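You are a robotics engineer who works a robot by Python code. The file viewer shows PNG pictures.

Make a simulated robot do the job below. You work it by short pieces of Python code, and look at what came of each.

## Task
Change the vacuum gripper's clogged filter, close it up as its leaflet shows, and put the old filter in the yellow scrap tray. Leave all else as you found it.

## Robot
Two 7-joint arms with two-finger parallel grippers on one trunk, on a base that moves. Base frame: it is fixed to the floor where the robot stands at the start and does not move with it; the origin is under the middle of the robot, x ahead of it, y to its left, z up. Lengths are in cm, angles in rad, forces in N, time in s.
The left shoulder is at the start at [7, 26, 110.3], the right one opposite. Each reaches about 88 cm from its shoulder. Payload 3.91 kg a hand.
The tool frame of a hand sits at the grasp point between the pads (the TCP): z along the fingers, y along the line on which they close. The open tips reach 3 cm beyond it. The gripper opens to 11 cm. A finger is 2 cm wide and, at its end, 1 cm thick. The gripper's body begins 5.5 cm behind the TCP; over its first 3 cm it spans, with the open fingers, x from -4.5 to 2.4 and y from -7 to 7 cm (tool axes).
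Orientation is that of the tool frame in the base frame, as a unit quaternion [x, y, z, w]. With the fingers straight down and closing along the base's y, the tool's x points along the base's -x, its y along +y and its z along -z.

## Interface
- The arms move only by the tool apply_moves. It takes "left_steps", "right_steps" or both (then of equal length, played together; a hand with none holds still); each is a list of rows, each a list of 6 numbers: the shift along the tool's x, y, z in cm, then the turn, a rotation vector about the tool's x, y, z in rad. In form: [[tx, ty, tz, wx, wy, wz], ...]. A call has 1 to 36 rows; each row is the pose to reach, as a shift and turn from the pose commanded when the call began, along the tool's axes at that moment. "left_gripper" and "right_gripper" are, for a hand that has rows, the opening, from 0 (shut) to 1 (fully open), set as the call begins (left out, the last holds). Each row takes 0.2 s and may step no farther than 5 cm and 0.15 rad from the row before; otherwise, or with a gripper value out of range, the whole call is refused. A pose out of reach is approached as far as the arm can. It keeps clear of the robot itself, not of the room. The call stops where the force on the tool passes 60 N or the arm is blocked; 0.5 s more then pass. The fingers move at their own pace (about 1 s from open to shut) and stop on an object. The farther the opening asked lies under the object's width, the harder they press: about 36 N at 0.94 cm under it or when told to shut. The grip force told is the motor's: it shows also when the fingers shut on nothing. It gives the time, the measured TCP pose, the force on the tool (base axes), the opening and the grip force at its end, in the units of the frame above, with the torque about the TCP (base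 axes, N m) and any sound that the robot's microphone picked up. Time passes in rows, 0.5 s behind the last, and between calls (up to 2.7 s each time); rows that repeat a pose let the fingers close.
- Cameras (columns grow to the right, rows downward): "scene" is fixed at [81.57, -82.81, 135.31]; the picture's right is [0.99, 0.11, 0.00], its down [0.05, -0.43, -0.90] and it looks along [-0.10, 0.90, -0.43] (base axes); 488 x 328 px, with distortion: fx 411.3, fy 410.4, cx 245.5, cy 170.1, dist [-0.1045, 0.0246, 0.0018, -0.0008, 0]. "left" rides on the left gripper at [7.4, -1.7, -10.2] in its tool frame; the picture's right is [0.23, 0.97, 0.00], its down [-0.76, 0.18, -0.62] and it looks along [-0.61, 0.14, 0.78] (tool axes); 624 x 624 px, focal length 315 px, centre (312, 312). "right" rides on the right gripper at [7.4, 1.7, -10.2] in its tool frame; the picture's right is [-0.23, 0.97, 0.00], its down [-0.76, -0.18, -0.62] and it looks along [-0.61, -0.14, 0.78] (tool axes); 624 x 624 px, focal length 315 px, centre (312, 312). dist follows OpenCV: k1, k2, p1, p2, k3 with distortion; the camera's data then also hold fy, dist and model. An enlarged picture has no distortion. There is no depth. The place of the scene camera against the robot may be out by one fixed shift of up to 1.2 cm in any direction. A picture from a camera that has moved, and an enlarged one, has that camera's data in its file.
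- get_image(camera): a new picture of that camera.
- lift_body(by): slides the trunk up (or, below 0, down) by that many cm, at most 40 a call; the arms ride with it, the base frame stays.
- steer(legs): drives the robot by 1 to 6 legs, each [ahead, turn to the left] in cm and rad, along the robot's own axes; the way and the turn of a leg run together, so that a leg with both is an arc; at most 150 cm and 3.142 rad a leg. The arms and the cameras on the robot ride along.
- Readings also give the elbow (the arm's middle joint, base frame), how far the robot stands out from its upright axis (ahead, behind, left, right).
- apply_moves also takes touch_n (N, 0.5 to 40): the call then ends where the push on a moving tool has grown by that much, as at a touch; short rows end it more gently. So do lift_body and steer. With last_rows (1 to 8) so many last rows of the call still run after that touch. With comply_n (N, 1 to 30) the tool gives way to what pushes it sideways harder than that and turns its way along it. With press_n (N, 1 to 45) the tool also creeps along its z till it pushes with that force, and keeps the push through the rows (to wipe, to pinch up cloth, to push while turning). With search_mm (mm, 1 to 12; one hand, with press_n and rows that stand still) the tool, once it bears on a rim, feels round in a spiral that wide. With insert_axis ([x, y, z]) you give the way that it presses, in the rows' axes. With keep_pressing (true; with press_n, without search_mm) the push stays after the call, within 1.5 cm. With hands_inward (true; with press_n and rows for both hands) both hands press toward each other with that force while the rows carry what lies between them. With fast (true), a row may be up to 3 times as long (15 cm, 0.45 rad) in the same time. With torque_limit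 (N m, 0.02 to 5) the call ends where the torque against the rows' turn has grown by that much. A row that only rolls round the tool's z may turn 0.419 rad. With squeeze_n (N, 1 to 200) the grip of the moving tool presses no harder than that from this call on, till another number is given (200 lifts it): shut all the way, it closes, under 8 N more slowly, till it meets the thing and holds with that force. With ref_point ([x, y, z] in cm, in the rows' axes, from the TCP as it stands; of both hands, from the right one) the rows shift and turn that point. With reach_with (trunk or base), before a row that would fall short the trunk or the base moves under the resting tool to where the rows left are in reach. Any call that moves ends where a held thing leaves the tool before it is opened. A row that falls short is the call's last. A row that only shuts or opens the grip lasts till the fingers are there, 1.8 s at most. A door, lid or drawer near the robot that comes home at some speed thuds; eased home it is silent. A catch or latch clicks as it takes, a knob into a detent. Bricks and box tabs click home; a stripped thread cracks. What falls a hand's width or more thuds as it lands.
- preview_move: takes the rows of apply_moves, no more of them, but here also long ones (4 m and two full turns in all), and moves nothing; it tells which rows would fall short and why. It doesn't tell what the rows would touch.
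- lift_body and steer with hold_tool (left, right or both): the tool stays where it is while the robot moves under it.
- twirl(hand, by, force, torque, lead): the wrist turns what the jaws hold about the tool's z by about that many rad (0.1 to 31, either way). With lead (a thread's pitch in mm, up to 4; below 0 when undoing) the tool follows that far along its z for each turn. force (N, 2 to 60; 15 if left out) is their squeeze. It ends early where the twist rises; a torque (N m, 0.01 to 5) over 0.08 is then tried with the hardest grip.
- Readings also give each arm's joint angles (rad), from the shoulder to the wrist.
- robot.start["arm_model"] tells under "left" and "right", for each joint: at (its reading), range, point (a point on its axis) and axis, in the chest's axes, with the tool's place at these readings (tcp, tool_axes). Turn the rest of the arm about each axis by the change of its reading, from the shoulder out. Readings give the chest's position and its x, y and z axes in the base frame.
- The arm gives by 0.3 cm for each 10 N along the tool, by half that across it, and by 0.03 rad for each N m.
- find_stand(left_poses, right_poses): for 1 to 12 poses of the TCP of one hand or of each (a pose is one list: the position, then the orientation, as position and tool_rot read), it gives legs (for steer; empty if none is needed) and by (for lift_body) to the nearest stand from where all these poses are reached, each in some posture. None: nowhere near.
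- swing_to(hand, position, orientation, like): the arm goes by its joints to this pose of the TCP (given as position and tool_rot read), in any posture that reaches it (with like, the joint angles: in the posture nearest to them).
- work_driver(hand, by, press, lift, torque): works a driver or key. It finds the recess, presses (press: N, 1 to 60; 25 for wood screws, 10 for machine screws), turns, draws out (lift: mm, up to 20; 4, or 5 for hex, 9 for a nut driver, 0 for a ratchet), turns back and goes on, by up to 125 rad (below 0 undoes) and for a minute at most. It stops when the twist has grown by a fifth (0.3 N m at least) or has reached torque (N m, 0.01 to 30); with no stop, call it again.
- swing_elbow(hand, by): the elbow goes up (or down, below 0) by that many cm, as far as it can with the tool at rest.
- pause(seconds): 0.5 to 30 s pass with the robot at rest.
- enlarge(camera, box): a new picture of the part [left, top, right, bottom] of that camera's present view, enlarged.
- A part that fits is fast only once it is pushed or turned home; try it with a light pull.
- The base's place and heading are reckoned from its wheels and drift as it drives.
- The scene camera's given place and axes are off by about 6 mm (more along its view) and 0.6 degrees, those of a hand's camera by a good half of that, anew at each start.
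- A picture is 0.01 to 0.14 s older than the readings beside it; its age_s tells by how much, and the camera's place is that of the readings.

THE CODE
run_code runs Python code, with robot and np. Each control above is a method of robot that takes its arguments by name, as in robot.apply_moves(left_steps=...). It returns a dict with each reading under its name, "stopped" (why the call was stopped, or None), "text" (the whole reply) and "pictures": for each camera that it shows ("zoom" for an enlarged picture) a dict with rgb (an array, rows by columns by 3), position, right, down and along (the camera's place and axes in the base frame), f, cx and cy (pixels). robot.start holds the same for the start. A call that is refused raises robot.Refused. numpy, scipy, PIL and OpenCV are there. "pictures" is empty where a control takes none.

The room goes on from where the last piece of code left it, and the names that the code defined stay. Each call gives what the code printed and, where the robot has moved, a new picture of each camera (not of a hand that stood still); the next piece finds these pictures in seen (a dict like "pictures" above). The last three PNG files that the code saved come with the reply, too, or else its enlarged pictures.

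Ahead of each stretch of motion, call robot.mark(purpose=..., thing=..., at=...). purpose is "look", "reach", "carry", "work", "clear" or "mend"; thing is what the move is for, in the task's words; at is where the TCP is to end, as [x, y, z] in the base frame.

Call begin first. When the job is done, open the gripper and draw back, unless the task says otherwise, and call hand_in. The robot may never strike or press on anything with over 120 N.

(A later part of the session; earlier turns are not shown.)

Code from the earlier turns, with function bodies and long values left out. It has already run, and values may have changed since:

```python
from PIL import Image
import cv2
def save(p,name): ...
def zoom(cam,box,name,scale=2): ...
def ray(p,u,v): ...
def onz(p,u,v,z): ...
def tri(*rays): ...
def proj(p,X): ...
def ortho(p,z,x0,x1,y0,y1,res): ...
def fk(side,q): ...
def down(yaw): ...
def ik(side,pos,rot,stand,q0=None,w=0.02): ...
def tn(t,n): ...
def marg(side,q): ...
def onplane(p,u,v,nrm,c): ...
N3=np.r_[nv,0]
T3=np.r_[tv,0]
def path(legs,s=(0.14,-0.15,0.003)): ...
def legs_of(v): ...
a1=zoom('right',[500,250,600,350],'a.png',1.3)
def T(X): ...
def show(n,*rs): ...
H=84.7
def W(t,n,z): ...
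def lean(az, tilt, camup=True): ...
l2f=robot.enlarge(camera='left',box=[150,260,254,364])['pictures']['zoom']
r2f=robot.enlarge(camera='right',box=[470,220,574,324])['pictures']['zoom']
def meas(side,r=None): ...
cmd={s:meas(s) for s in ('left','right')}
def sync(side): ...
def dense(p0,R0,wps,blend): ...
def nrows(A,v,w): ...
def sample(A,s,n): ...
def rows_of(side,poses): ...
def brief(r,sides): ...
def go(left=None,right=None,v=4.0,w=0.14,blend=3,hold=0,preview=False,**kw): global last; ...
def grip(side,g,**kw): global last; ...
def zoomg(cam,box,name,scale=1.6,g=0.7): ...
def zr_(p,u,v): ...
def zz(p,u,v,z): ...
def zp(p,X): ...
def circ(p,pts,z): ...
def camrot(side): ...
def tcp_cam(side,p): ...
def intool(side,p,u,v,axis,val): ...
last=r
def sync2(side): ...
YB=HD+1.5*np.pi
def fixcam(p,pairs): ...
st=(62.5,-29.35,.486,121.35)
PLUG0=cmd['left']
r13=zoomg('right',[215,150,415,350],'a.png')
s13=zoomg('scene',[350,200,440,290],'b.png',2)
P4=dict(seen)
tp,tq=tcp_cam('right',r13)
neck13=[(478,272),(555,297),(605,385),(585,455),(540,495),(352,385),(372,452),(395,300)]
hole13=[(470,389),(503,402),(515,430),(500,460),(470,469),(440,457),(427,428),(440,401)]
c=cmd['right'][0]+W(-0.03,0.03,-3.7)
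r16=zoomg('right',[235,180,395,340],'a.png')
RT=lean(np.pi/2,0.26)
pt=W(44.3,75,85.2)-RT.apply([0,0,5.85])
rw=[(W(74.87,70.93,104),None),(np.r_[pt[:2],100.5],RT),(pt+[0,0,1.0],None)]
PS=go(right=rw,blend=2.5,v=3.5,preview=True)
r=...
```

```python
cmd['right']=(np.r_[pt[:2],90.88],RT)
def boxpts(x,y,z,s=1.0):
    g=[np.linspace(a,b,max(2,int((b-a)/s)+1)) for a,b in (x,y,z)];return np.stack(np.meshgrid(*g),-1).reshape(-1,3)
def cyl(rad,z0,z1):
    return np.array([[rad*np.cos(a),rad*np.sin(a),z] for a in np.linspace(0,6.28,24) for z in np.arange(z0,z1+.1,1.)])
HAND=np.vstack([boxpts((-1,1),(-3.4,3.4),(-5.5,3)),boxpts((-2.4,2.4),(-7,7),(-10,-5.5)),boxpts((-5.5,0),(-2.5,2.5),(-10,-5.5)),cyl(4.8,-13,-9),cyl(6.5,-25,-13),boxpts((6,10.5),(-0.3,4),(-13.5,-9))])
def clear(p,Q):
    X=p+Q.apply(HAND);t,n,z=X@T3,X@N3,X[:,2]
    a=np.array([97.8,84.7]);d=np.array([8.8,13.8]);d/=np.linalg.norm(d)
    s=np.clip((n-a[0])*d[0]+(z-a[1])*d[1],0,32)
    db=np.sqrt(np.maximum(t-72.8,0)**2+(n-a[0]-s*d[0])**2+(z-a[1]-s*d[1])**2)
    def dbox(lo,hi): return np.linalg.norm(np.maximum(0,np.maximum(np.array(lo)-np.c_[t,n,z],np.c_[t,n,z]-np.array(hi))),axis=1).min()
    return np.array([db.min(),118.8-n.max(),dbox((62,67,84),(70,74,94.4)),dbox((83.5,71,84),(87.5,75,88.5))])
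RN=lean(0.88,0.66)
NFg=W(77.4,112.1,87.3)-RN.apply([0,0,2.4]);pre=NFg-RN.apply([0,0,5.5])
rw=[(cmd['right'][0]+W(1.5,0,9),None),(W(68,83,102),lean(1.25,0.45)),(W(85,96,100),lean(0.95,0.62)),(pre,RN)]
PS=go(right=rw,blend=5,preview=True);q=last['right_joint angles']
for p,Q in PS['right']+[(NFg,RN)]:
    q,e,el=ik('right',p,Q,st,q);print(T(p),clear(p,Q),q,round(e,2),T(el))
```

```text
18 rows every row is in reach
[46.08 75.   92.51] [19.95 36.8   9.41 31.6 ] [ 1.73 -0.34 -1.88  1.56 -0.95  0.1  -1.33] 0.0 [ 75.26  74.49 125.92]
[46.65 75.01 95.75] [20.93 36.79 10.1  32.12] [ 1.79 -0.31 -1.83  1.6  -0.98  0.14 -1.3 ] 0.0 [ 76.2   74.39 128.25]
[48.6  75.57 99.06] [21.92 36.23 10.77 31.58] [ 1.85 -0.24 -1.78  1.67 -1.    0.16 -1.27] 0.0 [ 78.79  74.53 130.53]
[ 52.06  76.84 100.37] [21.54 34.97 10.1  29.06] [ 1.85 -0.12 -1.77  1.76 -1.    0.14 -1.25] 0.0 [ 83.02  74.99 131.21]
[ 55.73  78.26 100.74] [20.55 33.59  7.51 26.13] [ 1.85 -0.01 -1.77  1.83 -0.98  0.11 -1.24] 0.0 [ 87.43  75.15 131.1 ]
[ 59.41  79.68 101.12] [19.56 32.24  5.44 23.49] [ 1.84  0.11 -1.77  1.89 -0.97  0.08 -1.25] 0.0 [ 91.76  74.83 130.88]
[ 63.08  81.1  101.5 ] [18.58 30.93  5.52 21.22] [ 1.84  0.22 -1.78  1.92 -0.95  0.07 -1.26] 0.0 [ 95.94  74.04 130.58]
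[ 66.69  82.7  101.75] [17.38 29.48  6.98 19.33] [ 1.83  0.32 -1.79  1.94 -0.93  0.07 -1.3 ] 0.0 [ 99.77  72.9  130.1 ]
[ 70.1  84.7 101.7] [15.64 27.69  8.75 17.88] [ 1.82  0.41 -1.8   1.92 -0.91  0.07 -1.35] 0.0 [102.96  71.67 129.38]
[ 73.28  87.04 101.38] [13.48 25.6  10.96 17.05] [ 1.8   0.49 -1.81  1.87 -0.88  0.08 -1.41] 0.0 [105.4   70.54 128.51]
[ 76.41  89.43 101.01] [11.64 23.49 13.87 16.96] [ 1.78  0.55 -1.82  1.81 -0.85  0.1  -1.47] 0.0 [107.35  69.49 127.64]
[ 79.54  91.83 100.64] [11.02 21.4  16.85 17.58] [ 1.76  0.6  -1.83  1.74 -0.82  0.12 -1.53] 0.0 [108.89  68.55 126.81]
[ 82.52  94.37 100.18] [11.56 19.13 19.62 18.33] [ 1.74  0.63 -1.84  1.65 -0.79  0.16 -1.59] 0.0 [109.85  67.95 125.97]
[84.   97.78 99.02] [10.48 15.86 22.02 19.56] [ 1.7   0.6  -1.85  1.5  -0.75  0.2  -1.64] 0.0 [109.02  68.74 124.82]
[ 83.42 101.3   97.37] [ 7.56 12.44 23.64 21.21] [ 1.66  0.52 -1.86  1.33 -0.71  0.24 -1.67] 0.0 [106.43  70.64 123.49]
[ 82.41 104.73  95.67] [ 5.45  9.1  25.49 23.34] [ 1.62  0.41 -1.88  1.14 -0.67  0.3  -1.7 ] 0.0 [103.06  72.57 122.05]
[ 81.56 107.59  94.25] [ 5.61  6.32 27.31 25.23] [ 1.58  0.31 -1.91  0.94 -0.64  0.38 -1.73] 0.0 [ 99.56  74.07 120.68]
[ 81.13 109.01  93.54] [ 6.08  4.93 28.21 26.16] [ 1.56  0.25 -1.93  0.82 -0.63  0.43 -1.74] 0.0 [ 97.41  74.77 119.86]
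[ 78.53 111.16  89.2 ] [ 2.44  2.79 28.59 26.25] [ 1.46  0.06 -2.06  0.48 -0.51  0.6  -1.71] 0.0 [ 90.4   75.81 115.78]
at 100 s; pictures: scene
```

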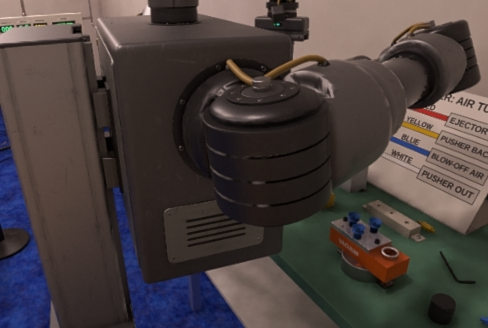

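```python
robot.mark(purpose='clear',thing="old filter",at=[float(x) for x in rw[0][0]])
grip('right',0.36)
robot.mark(purpose='reach',thing="new filter",at=[float(x) for x in NFg])
r=go(right=rw,blend=5)
r18=zoomg('right',[215,130,415,330],'a.png')
l18=zoomg('left',[150,0,350,200],'b.png')
```

```text
t 100.1 stopped: None
right tnz [45.76 74.86 90.84] err [-0.14 -0.04 -0.04] rot err [-4. -2.  2.] F [0.3, -0.1, -0.3] M [-0.03, 0.01, 0.04] gap 3.93 grip 0.1 q [1.7, -0.353, -1.909, 1.532, -0.941, 0.08, -1.346] elbow [ 74.77  74.47 124.78]
right joints allow a turn about the tool's z of: [4.538, -1.745]
chest position: [62.48, -29.34, 121.36]
t 104.2 stopped: None
right tnz [ 81.25 108.92  93.61] err [-0.01 -0.15  0.07] rot err [ 2.  2. -4.] F [-0.3, 0.2, -0.2] M [0.0, 0.03, -0.02] gap 3.93 grip 0.1 q [1.557, 0.258, -1.909, 0.82, -0.641, 0.421, -1.756] elbow [ 97.77  74.52 119.78]
right joints allow a turn about the tool's z of: [6.283, -1.745]
chest position: [62.45, -29.29, 121.28]
at 104 s; pictures: scene, right, a.png, b.png
```

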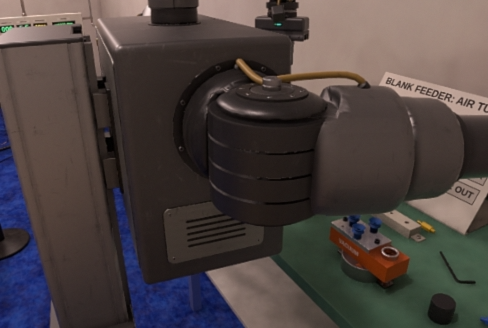

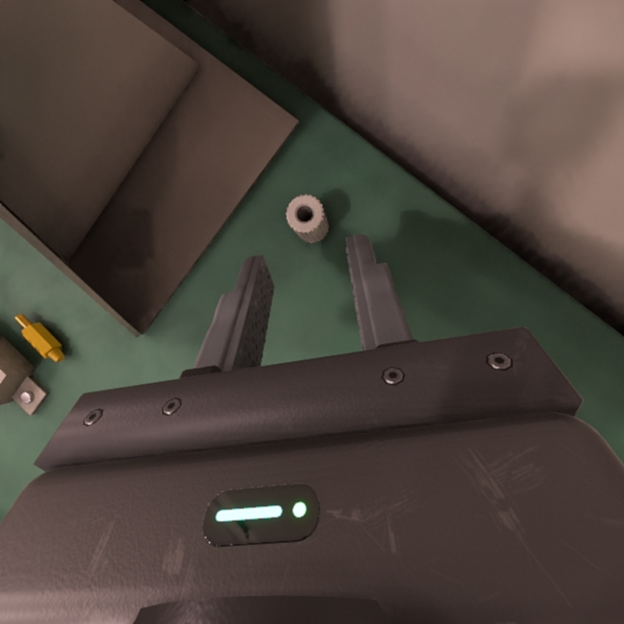

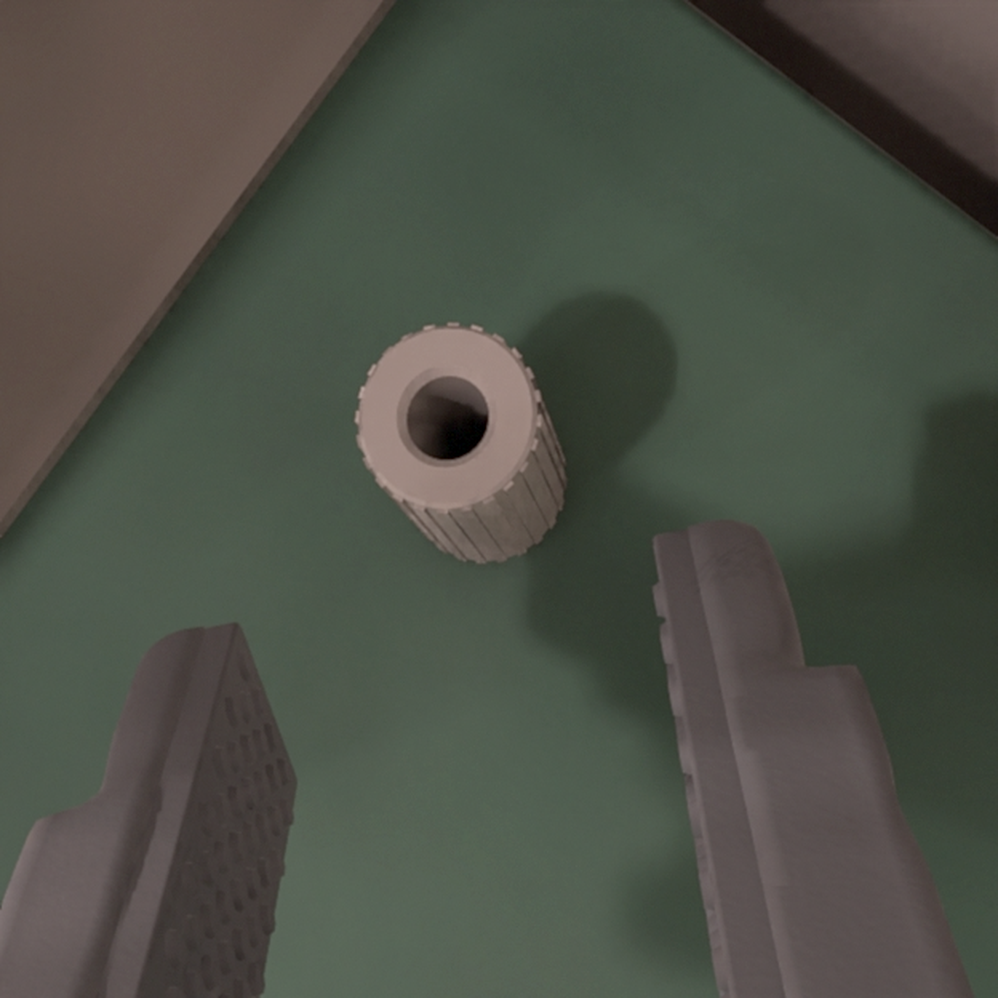

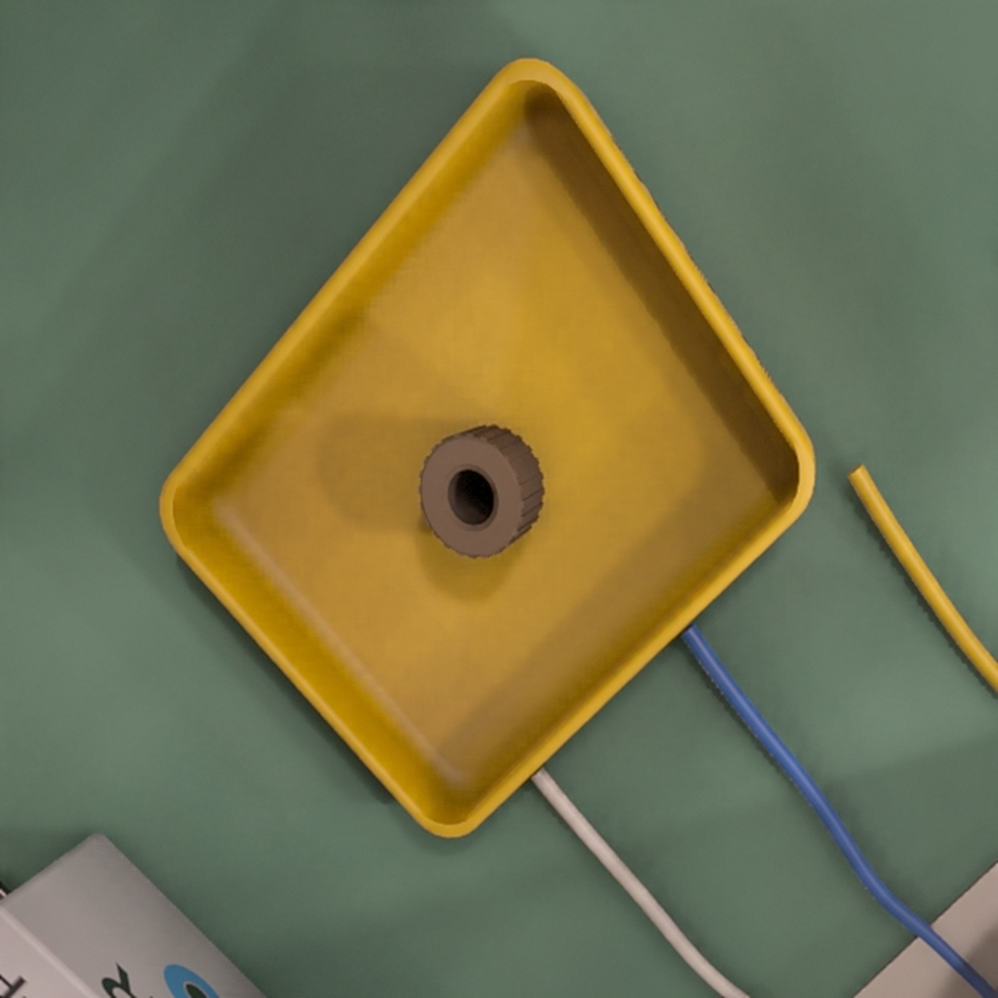

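```python
from scipy.optimize import brentq
def circ3(p,pts,rad,z0,z1):
    z=brentq(lambda z:(lambda X:(lambda s:np.sqrt(s[2]+s[:2]@s[:2]))(np.linalg.lstsq(np.c_[2*X,np.ones(len(X))],(X**2).sum(1),rcond=None)[0]))(np.array([T(zz(p,u,v,z))[:2] for u,v in pts]))-rad,z0,z1)
    c=circ(p,pts,z)[0];return W(c[0],c[1],z)
top16=[(450,467),(520,485),(570,540),(560,650),(462,690),(380,670),(328,610),(325,560),(370,490)]
hole16=[(452,520),(497,535),(519,575),(500,614),(455,631),(410,614),(390,573),(408,535)]
top18=[(447,328),(505,350),(534,415),(508,482),(446,507),(385,478),(361,418),(388,352)]
hole18=[(449,376),(478,388),(489,417),(476,448),(447,460),(418,447),(407,417),(419,388)]
tp16,tq16=tcp_cam('right',r16);tp,tq=tcp_cam('right',r18);print(T(tp),T(cmd['right'][0]))
for z in (95.3,95.6,95.9):
    c=circ(r16,hole16,z);print(z,c,circ(r16,top16,z),tq16.inv().apply(W(*c[0],z)-tp16))
for z in (87.6,87.9,88.2):
    c=circ(r18,hole18,z);print(z,c,circ(r18,top18,z),tq.inv().apply(W(*c[0],z)-tp))
print('foot corner',T(onz(seen['right'],299,122,84.9)),T(onz(seen['right'],140,334,84.9)))
show('top',zr_(r18,447,417),ray(a1,372/1.3,384/1.3))
Image.fromarray(np.hstack([l2f['rgb'],r2f['rgb']])).save('a.png')
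```

```text
[ 81.32 109.03  93.55] [ 81.13 109.01  93.54]
95.3 (array([75.39, 70.69]), 0.502, 0.005) (array([75.46, 70.67]), 1.019, 0.017) [-0.37 -0.34  3.03]
95.6 (array([75.21, 70.74]), 0.491, 0.005) (array([75.28, 70.71]), 0.996, 0.017) [-0.19 -0.29  2.73]
95.9 (array([75.04, 70.79]), 0.479, 0.004) (array([75.1 , 70.76]), 0.972, 0.016) [-0.02 -0.25  2.43]
87.6 (array([ 76.92, 112.23]), 0.495, 0.005) (array([ 76.91, 112.23]), 1.047, 0.018) [ 0.65 -0.33  8.03]
87.9 (array([ 77.02, 112.2 ]), 0.487, 0.005) (array([ 77.01, 112.2 ]), 1.03, 0.018) [ 0.76 -0.3   7.73]
88.2 (array([ 77.11, 112.16]), 0.479, 0.005) (array([ 77.1 , 112.16]), 1.013, 0.018) [ 0.87 -0.27  7.44]
foot corner [ 71.84 117.02  84.9 ] [71.93 98.23 84.9 ]
top [136.24   0.45  87.9 ] tnz [ 77.23 112.23  87.9 ] [0.22 0.22]
at 104 s; pictures: a.png
```

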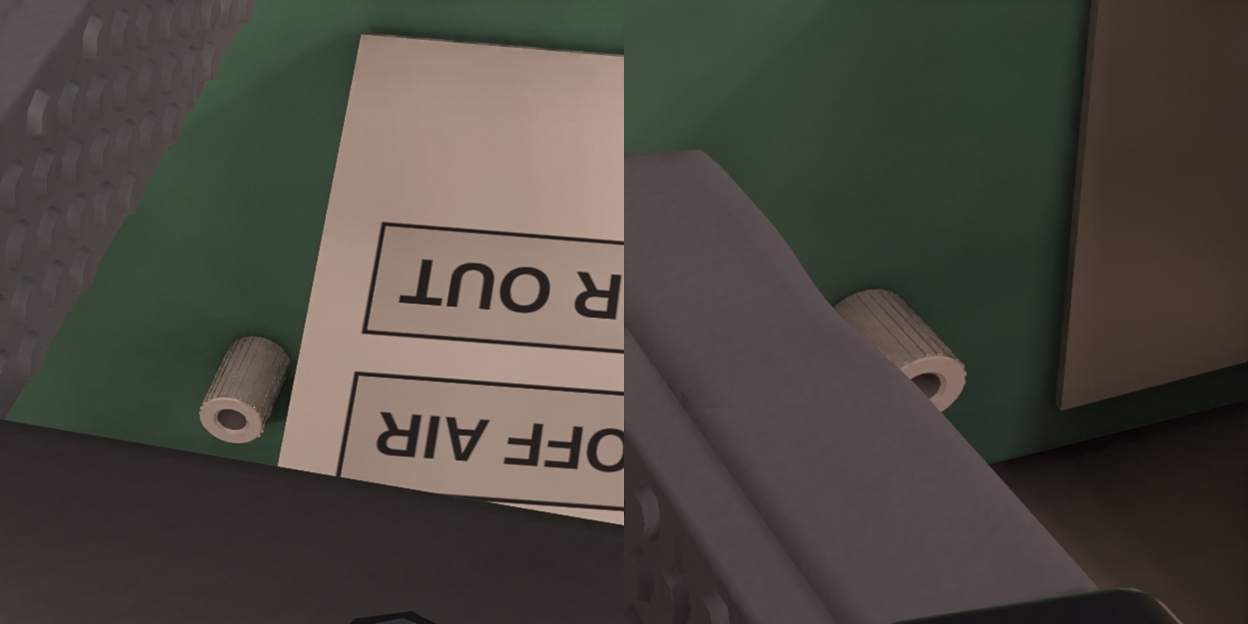

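```python
g=cmd['right'][0]+RN.apply([0.72,-0.02,5.13]);print(T(g),clear(g+W(.55,0,0),RN),ik('right',g,RN,st,last['right_joint angles'])[:2])
r=go(right=[(g,None)],v=1.6)
r19=zoomg('right',[235,180,395,340],'a.png')
```

```text
[ 78.26 111.36  89.93] [ 2.69  2.58 28.91 26.75] (array([ 1.47,  0.05, -2.06,  0.47, -0.53,  0.6 , -1.71]), 5.943477711791355e-05)
t 105.7 stopped: None
right tnz [ 78.37 111.21  89.82] err [-0.06 -0.18 -0.11] rot err [ 2.  2. -4.] F [-0.2, -0.1, 0.5] M [0.0, 0.0, -0.02] gap 3.93 grip 0.1 q [1.468, 0.059, -2.007, 0.469, -0.571, 0.579, -1.761] elbow [ 90.27  75.62 116.31]
right joints allow a turn about the tool's z of: [4.887, -1.745]
chest position: [62.46, -29.28, 121.28]
at 106 s; pictures: scene, right, a.png
```

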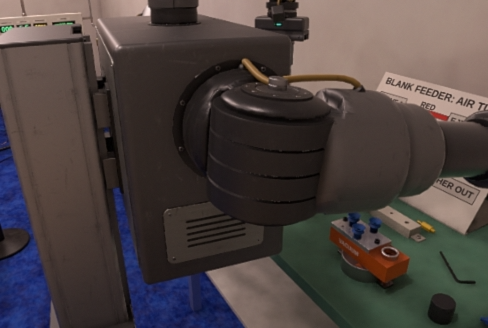

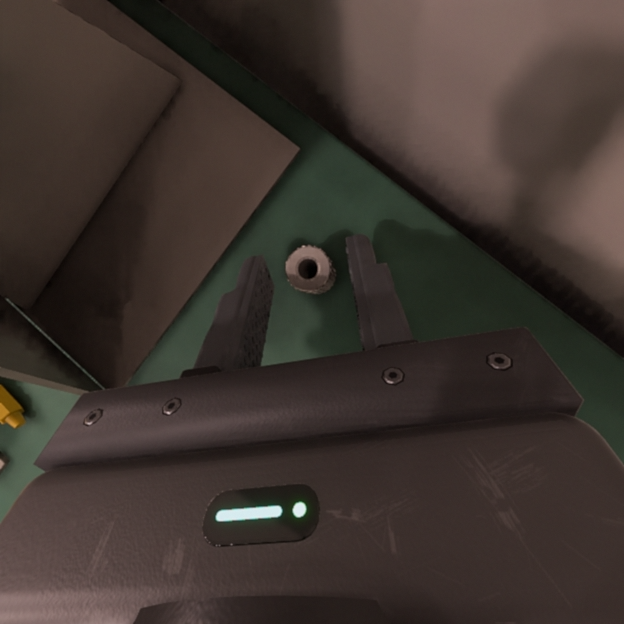

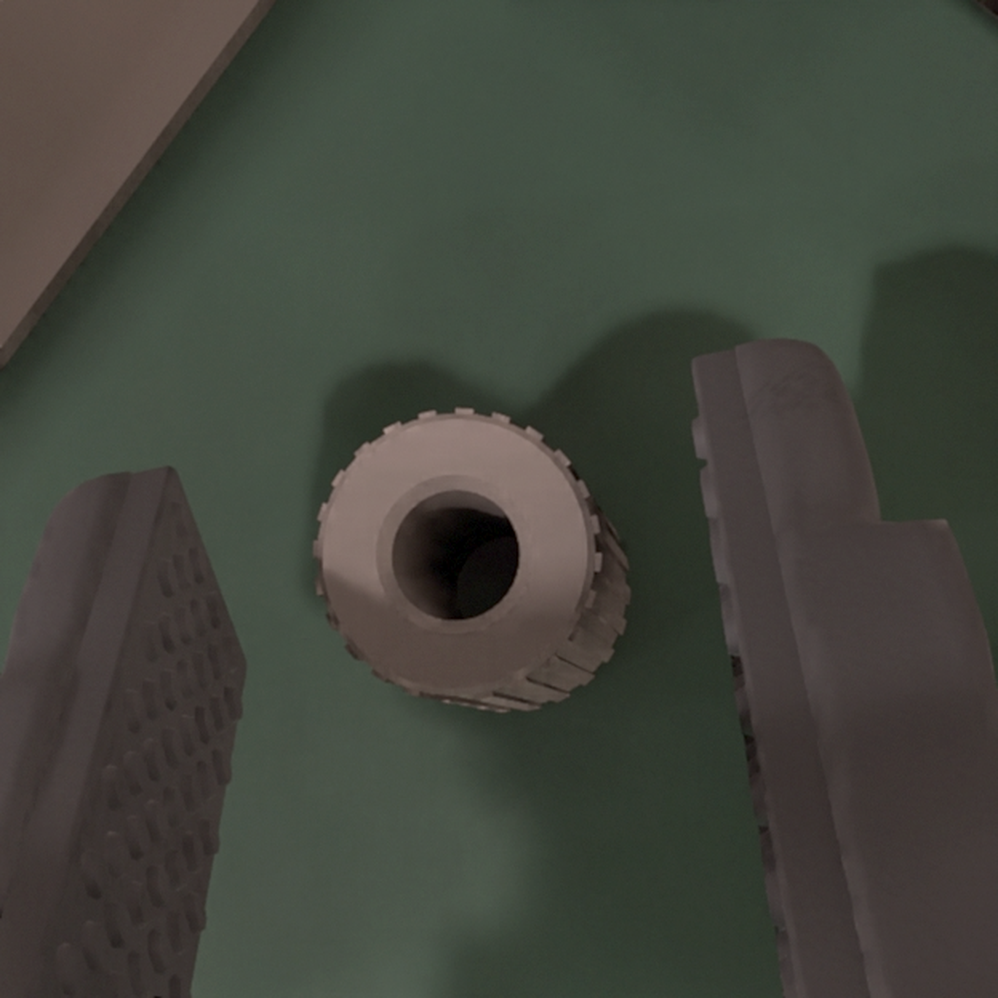

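```python
r=grip('right',0.0,squeeze_n=25)
r20=zoomg('right',[235,180,395,340],'a.png')
NEWG=cmd['right']
```

```text
t 106.9 stopped: None
right tnz [ 78.36 111.31  89.91] err [ 0.01 -0.12 -0.02] rot err [ 2.  2. -4.] F [1.0, -0.6, -0.4] M [0.01, 0.02, 0.0] gap 2.01 grip 24.1 q [1.468, 0.054, -2.012, 0.461, -0.569, 0.585, -1.759] elbow [ 89.99  75.79 116.15]
right joints allow a turn about the tool's z of: [4.887, -1.745]
chest position: [62.45, -29.27, 121.28]
at 107 s; pictures: scene, right, a.png
```

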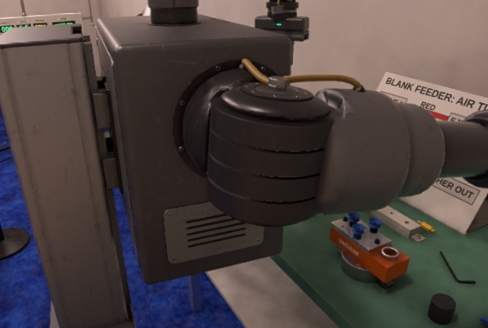

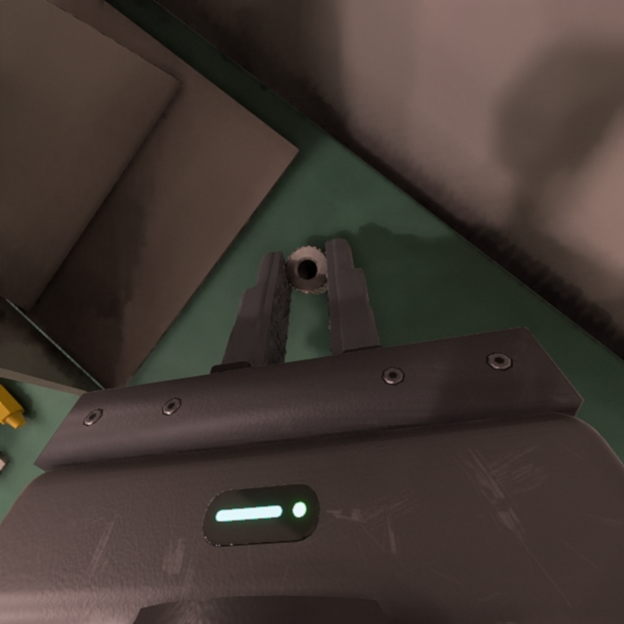

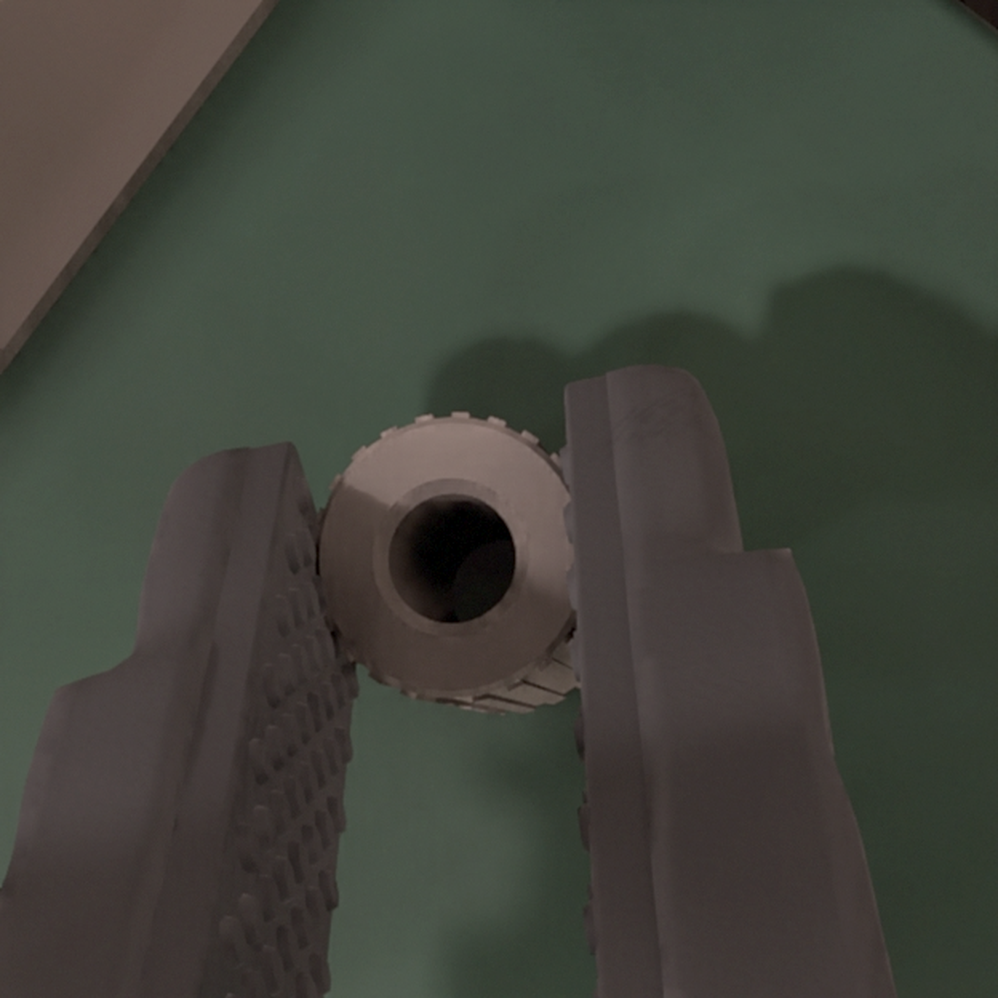

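```python
RI=lean(np.pi/2,0.66)
hov=W(76.49,70.98,97.7)
rw=[(g+W(0.8,-0.7,4),None),(W(84,102,99),lean(1.0,0.66)),(hov+W(0.5,2,3.5),RI),(hov,RI)]
PS=go(right=rw,blend=3,v=3.5,preview=True);q=last['right_joint angles']
for p,Q in PS['right']:
    q,e,el=ik('right',p,Q,st,q);print(T(p),clear(p,Q),round(e,2),round(marg('right',q),2))
robot.mark(purpose='carry',thing="new filter, to its socket",at=[float(x) for x in hov-[0,0,2.6]])
r=go(right=rw,blend=3,v=3.5)
r21=zoomg('right',[225,180,395,350],'a.png')
s21=zoomg('scene',[355,212,440,270],'b.png',2)
```

```text
16 rows every row is in reach
[ 78.52 111.13  91.26] [ 2.52  2.82 28.72 27.14] 0.0 0.49
[ 79.31 110.11  93.67] [ 4.19  3.83 28.51 27.32] 0.0 0.58
[ 80.68 107.83  95.59] [ 4.55  6.11 27.51 26.09] 0.0 0.65
[ 82.14 105.26  97.09] [ 5.25  8.67 26.29 24.39] 0.0 0.67
[ 83.37 102.53  98.49] [ 7.48 11.2  25.21 22.77] 0.0 0.68
[83.35 99.33 99.2 ] [ 9.35 14.12 23.34 20.71] 0.0 0.69
[82.58 96.11 99.45] [10.15 17.05 21.16 18.64] 0.0 0.69
[81.8  92.9  99.69] [11.05 20.   18.89 16.92] 0.0 0.69
[81.02 89.68 99.93] [12.66 22.97 15.71 15.22] 0.0 0.7
[ 80.25  86.47 100.18] [14.77 25.96 12.66 13.18] 0.0 0.65
[ 79.47  83.25 100.42] [17.2  28.99  9.92 11.8 ] 0.0 0.54
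[ 78.7   80.04 100.66] [19.73 32.03  7.82 11.29] 0.0 0.44
[ 77.92  76.82 100.91] [22.3  35.11  6.93 11.6 ] 0.0 0.35
[ 77.15  73.65 100.64] [24.68 38.18  6.32 11.76] 0.0 0.26
[76.66 71.66 98.89] [25.51 40.14  4.87 10.82] 0.0 0.2
[76.49 70.98 97.7 ] [25.61 40.82  4.16 10.17] 0.0 0.19
t 110.6 stopped: None
right tnz [76.52 70.86 97.59] err [-0.08 -0.09 -0.11] rot err [ 1.  4. -2.] F [-0.2, -0.5, 0.1] M [0.01, 0.0, -0.02] gap 2.01 grip 23.9 q [1.667, 0.805, -1.833, 2.327, -0.735, 0.049, -1.765] elbow [114.72  63.64 123.52]
right joints allow a turn about the tool's z of: [4.712, -1.222]
chest position: [62.45, -29.23, 121.39]
at 111 s; pictures: scene, right, a.png, b.png
```

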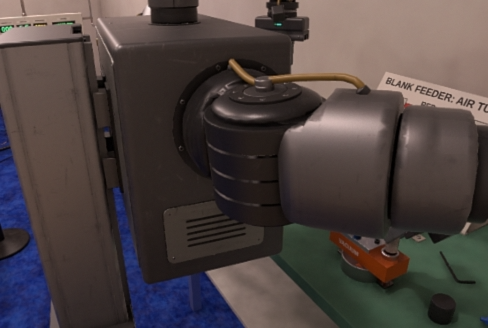

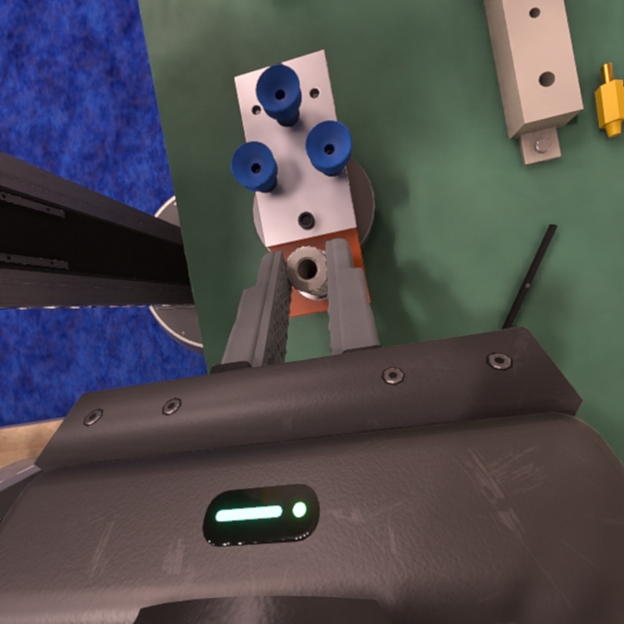

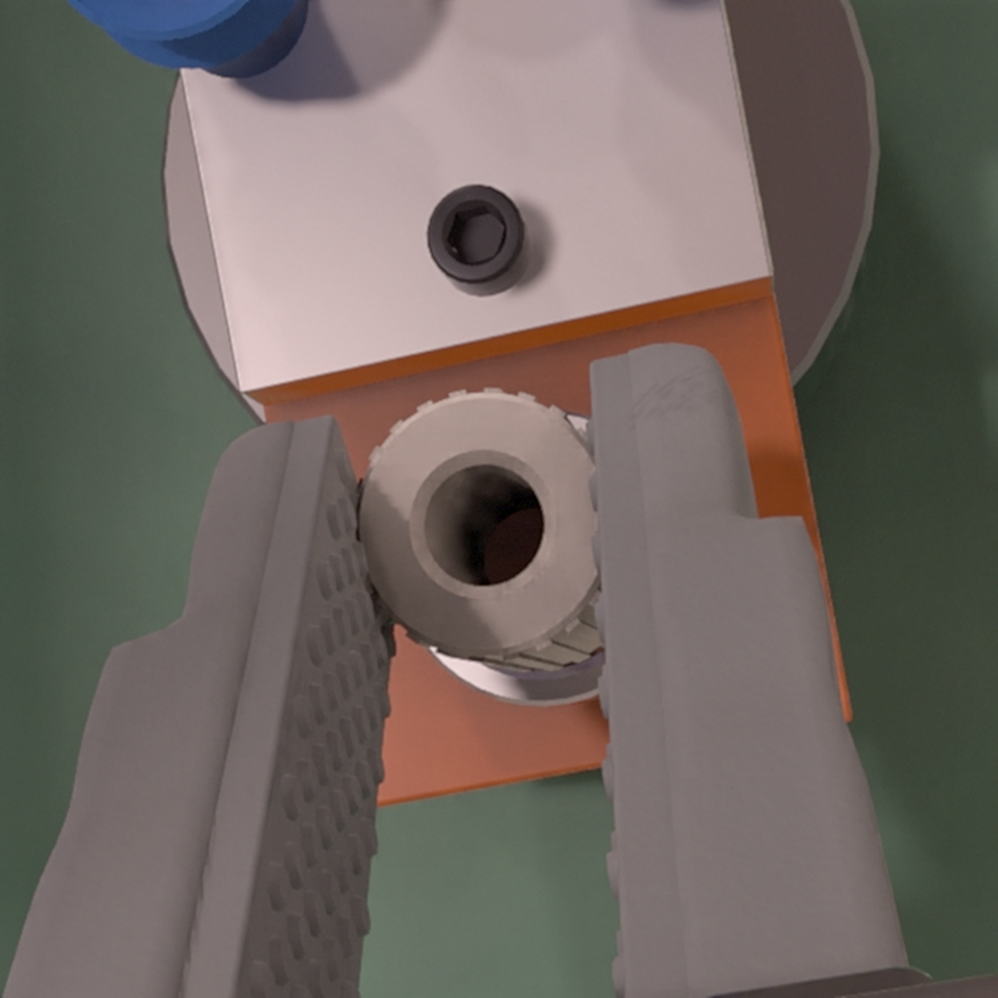

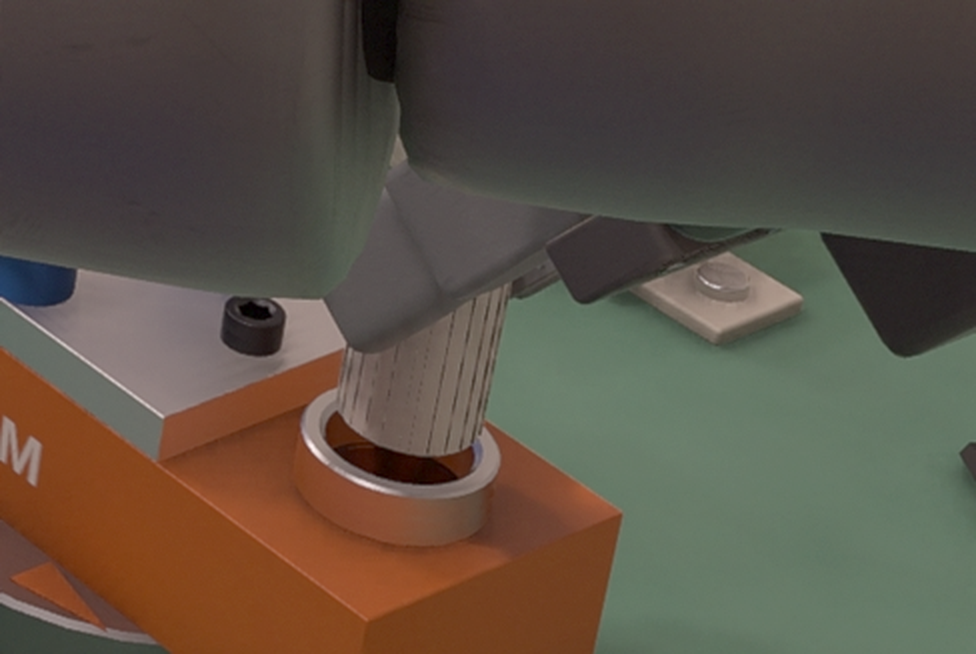

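```python
hole21=[(485,464),(525,481),(544,523),(526,568),(485,586),(443,568),(425,525),(443,482)]
neck21=[(545,704),(590,697),(500,697),(460,679),(432,653),(575,414)]
for z in (95.4,95.7):print('hole',z,circ(r21,hole21,z))
for z in (91.3,91.6):
    pn,pf=zz(r21,243,391,z-.1),zz(r21,772,275,z-.1);print('neck',z,circ(r21,neck21,z),'from plate',T((pn+pf)/2)+[2.28,.04,0],np.linalg.norm(pn-pf))
print('bottom hole',circ(r21,[(540,508),(515,514),(495,530),(484,555),(486,583)],92.4))
print('bottom rim',T(zz(r21,545,671,92.4)))
s21c,d=fixcam(s21,[(W(76.99,68.2,90.66),(367,622)),(W(76.99,73.78,90.66),(623,515)),(W(72.52,68.2,91.5),(163,418))])
im=np.array(Image.open('b.png'))
for z,rad in ((91.6,1.5),(92.4,1.1),(94,1.1)):
    for a in np.linspace(0,6.28,36):
        u,v=zp(s21c,W(74.8+rad*np.cos(a),70.99+rad*np.sin(a),z));cv2.circle(im,(int(round(u)),int(round(v))),1,(0,255,0),-1)
Image.fromarray(im[260:580,240:580]).resize((1020,960),Image.LANCZOS).save('c.png')
```

```text
hole 95.4 (array([74.71, 70.75]), 0.485, 0.004)
hole 95.7 (array([74.75, 70.79]), 0.475, 0.004)
neck 91.3 (array([74.59, 70.72]), 1.499, 0.006) from plate [74.51 70.75 91.2 ] 5.599648911368032
neck 91.6 (array([74.62, 70.75]), 1.475, 0.006) from plate [74.58 70.79 91.5 ] 5.511046871631195
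bottom hole (array([74.77, 70.79]), 0.542, 0.001)
bottom rim [75.79 70.66 92.4 ]
shift [ 0.38  2.21 -0.43] [-0.14  0.48  0.1  -2.99  0.05  2.51  0.38  2.21 -0.43]
at 111 s; pictures: c.png
```

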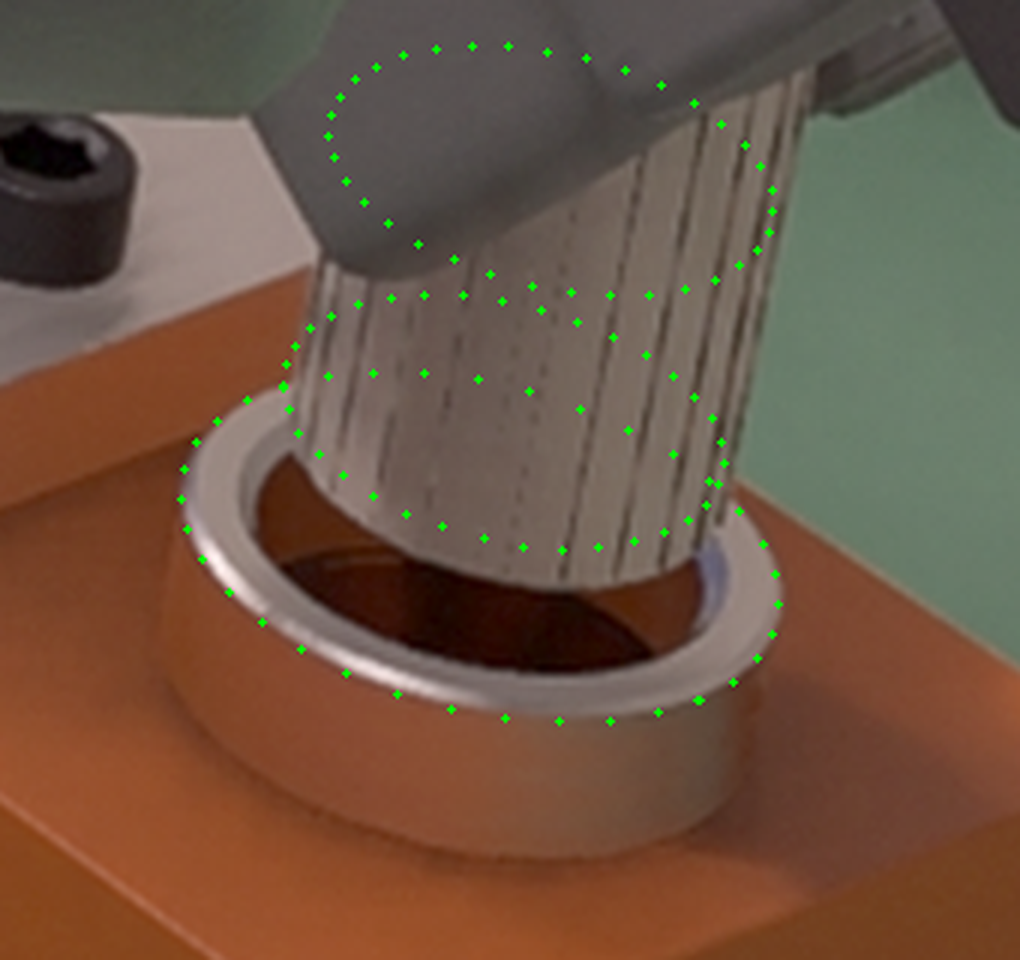

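```python
robot.mark(purpose='work',thing="new filter (seat it in the socket)",at=[float(x) for x in hov+W(-0.08,0.01,-2.8)])
r=go(right=[(hov+W(-0.08,0.01,-0.3),None),(hov+W(-0.08,0.01,-3.2),None)],v=0.25,blend=0,touch_n=4)
r22=zoomg('right',[225,180,395,350],'a.png')
s22=zoomg('scene',[355,222,440,280],'b.png',2)
```

```text
t 113.8 stopped: stopped in row 14 (right hand): the force on the tool changed by as much as was asked; the commanded pose now lies on the row's line, as far along as the tool got
right tnz [76.4  70.98 94.99] err [-0.01 -0.    0.49] rot err [ 1.  4. -2.] F [0.0, 0.2, 0.8] M [0.03, -0.03, 0.0] gap 2.01 grip 24.1 q [1.602, 0.798, -1.847, 2.295, -0.721, 0.012, -1.826] elbow [114.68  63.81 121.47]
right joints allow a turn about the tool's z of: [4.712, -1.047]
chest position: [62.47, -29.24, 121.38]
stopped in row 14 (right hand): the force on the tool changed by as much as was asked; the commanded pose now lies on the row's line, as far along as the tool got
at 114 s; pictures: scene, right, a.png, b.png
```

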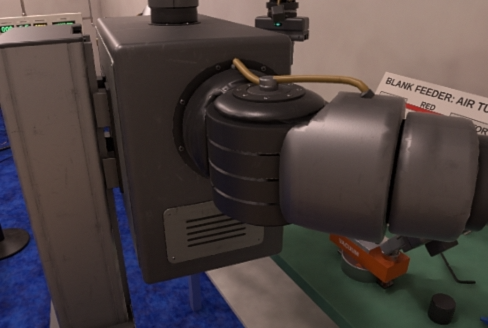

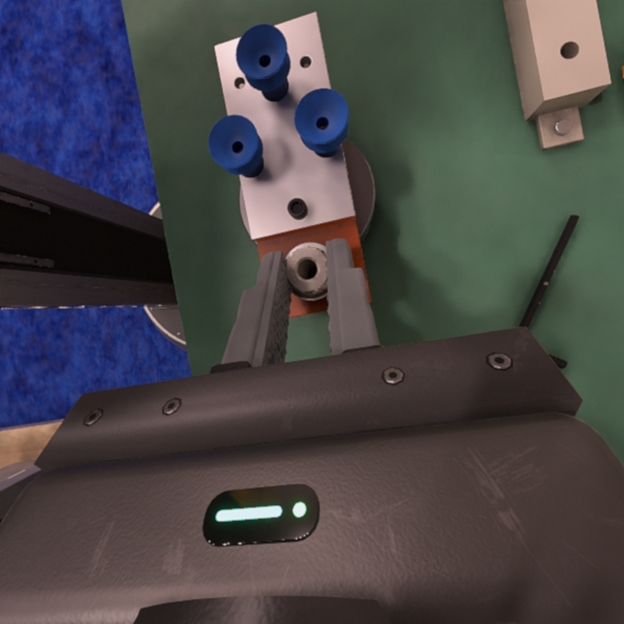

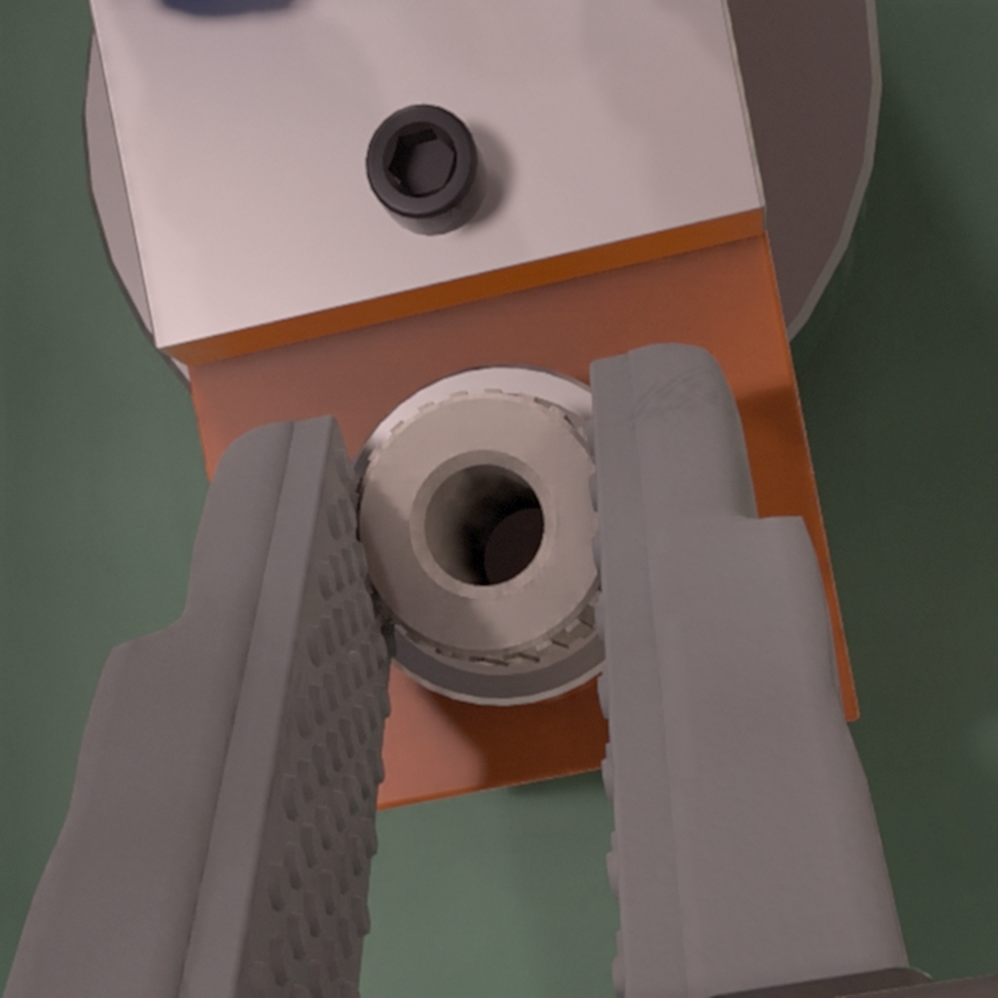

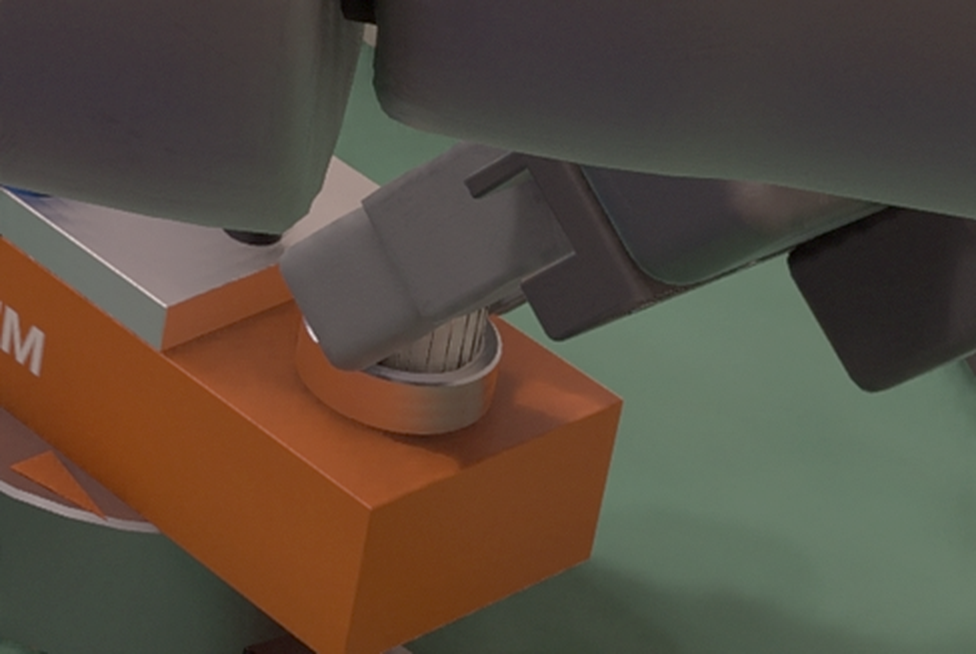

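```python
cmd['right']=(hov+W(-0.08,0.01,-2.67),RI)
robot.mark(purpose='clear',thing="new filter",at=[float(x) for x in W(98,73,99)])
grip('right',0.48)
robot.mark(purpose='carry',thing="red plug, to the new filter",at=[float(x) for x in PLUG0[0]])
rw=[(cmd['right'][0]-RI.apply([0,0,5]),None),(W(98,73,99),down(YB))]
lw=[(PLUG0[0]+W(-1,0,7),None),(PLUG0[0]+[0,0,2.2],None)]
PS=go(left=lw,right=rw,v=3.2,blend=2.5,preview=True)
from scipy.spatial import cKDTree
HL=HAND*[1,-1,1]
dd=[cKDTree(a[0]+a[1].apply(HL)).query(b[0]+b[1].apply(HAND))[0].min() for a,b in zip(PS['left'],PS['right'])];print(np.array(dd))
if min(dd)>4:
    r=go(left=lw,right=rw,v=3.2,blend=2.5)
l23=zoomg('left',[235,190,395,350],'a.png')
s23=zoomg('scene',[360,225,430,272],'b.png',2)
```

```text
t 114.6 stopped: None
right tnz [76.42 71.   94.98] err [ 0.01 -0.   -0.05] rot err [ 1.  4. -2.] F [0.3, 0.3, -0.2] M [0.02, -0.02, -0.01] gap 5.28 grip 0.0 q [1.602, 0.798, -1.847, 2.295, -0.721, 0.01, -1.827] elbow [114.83  63.72 121.36]
right joints allow a turn about the tool's z of: [4.712, -1.047]
chest position: [62.47, -29.24, 121.39]
16 rows every row is in reach
[32.63 30.26 27.52 25.06 22.82 20.72 18.69 16.69 14.73 12.74 10.7   8.69
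  6.74  5.45  5.63  5.82]
t 118.5 stopped: None
left tnz [74.81 70.64 98.39] err [-0.03 -0.02 -0.13] rot err [-2. -1. -3.] F [0.5, -0.2, 0.5] M [-0.01, 0.03, -0.01] gap 2.07 grip 27.7 q [2.026, -0.328, -1.936, 1.745, -0.986, 0.332, -1.826] elbow [ 53.19  74.58 135.82]
right tnz [97.95 72.81 98.91] err [-0.18 -0.07 -0.09] rot err [ 4. -0. -0.] F [-0.3, 0.5, -0.4] M [-0.02, -0.01, 0.0] gap 5.28 grip 0.0 q [2.026, 0.878, -2.077, 2.21, -1.281, 0.143, -1.981] elbow [116.45  59.26 131.7 ]
left joints allow a turn about the tool's z of: [0.873, -4.887]
right joints allow a turn about the tool's z of: [4.887, -1.047]
chest position: [62.46, -29.26, 121.44]
at 118 s; pictures: scene, right, left, a.png, b.png
```

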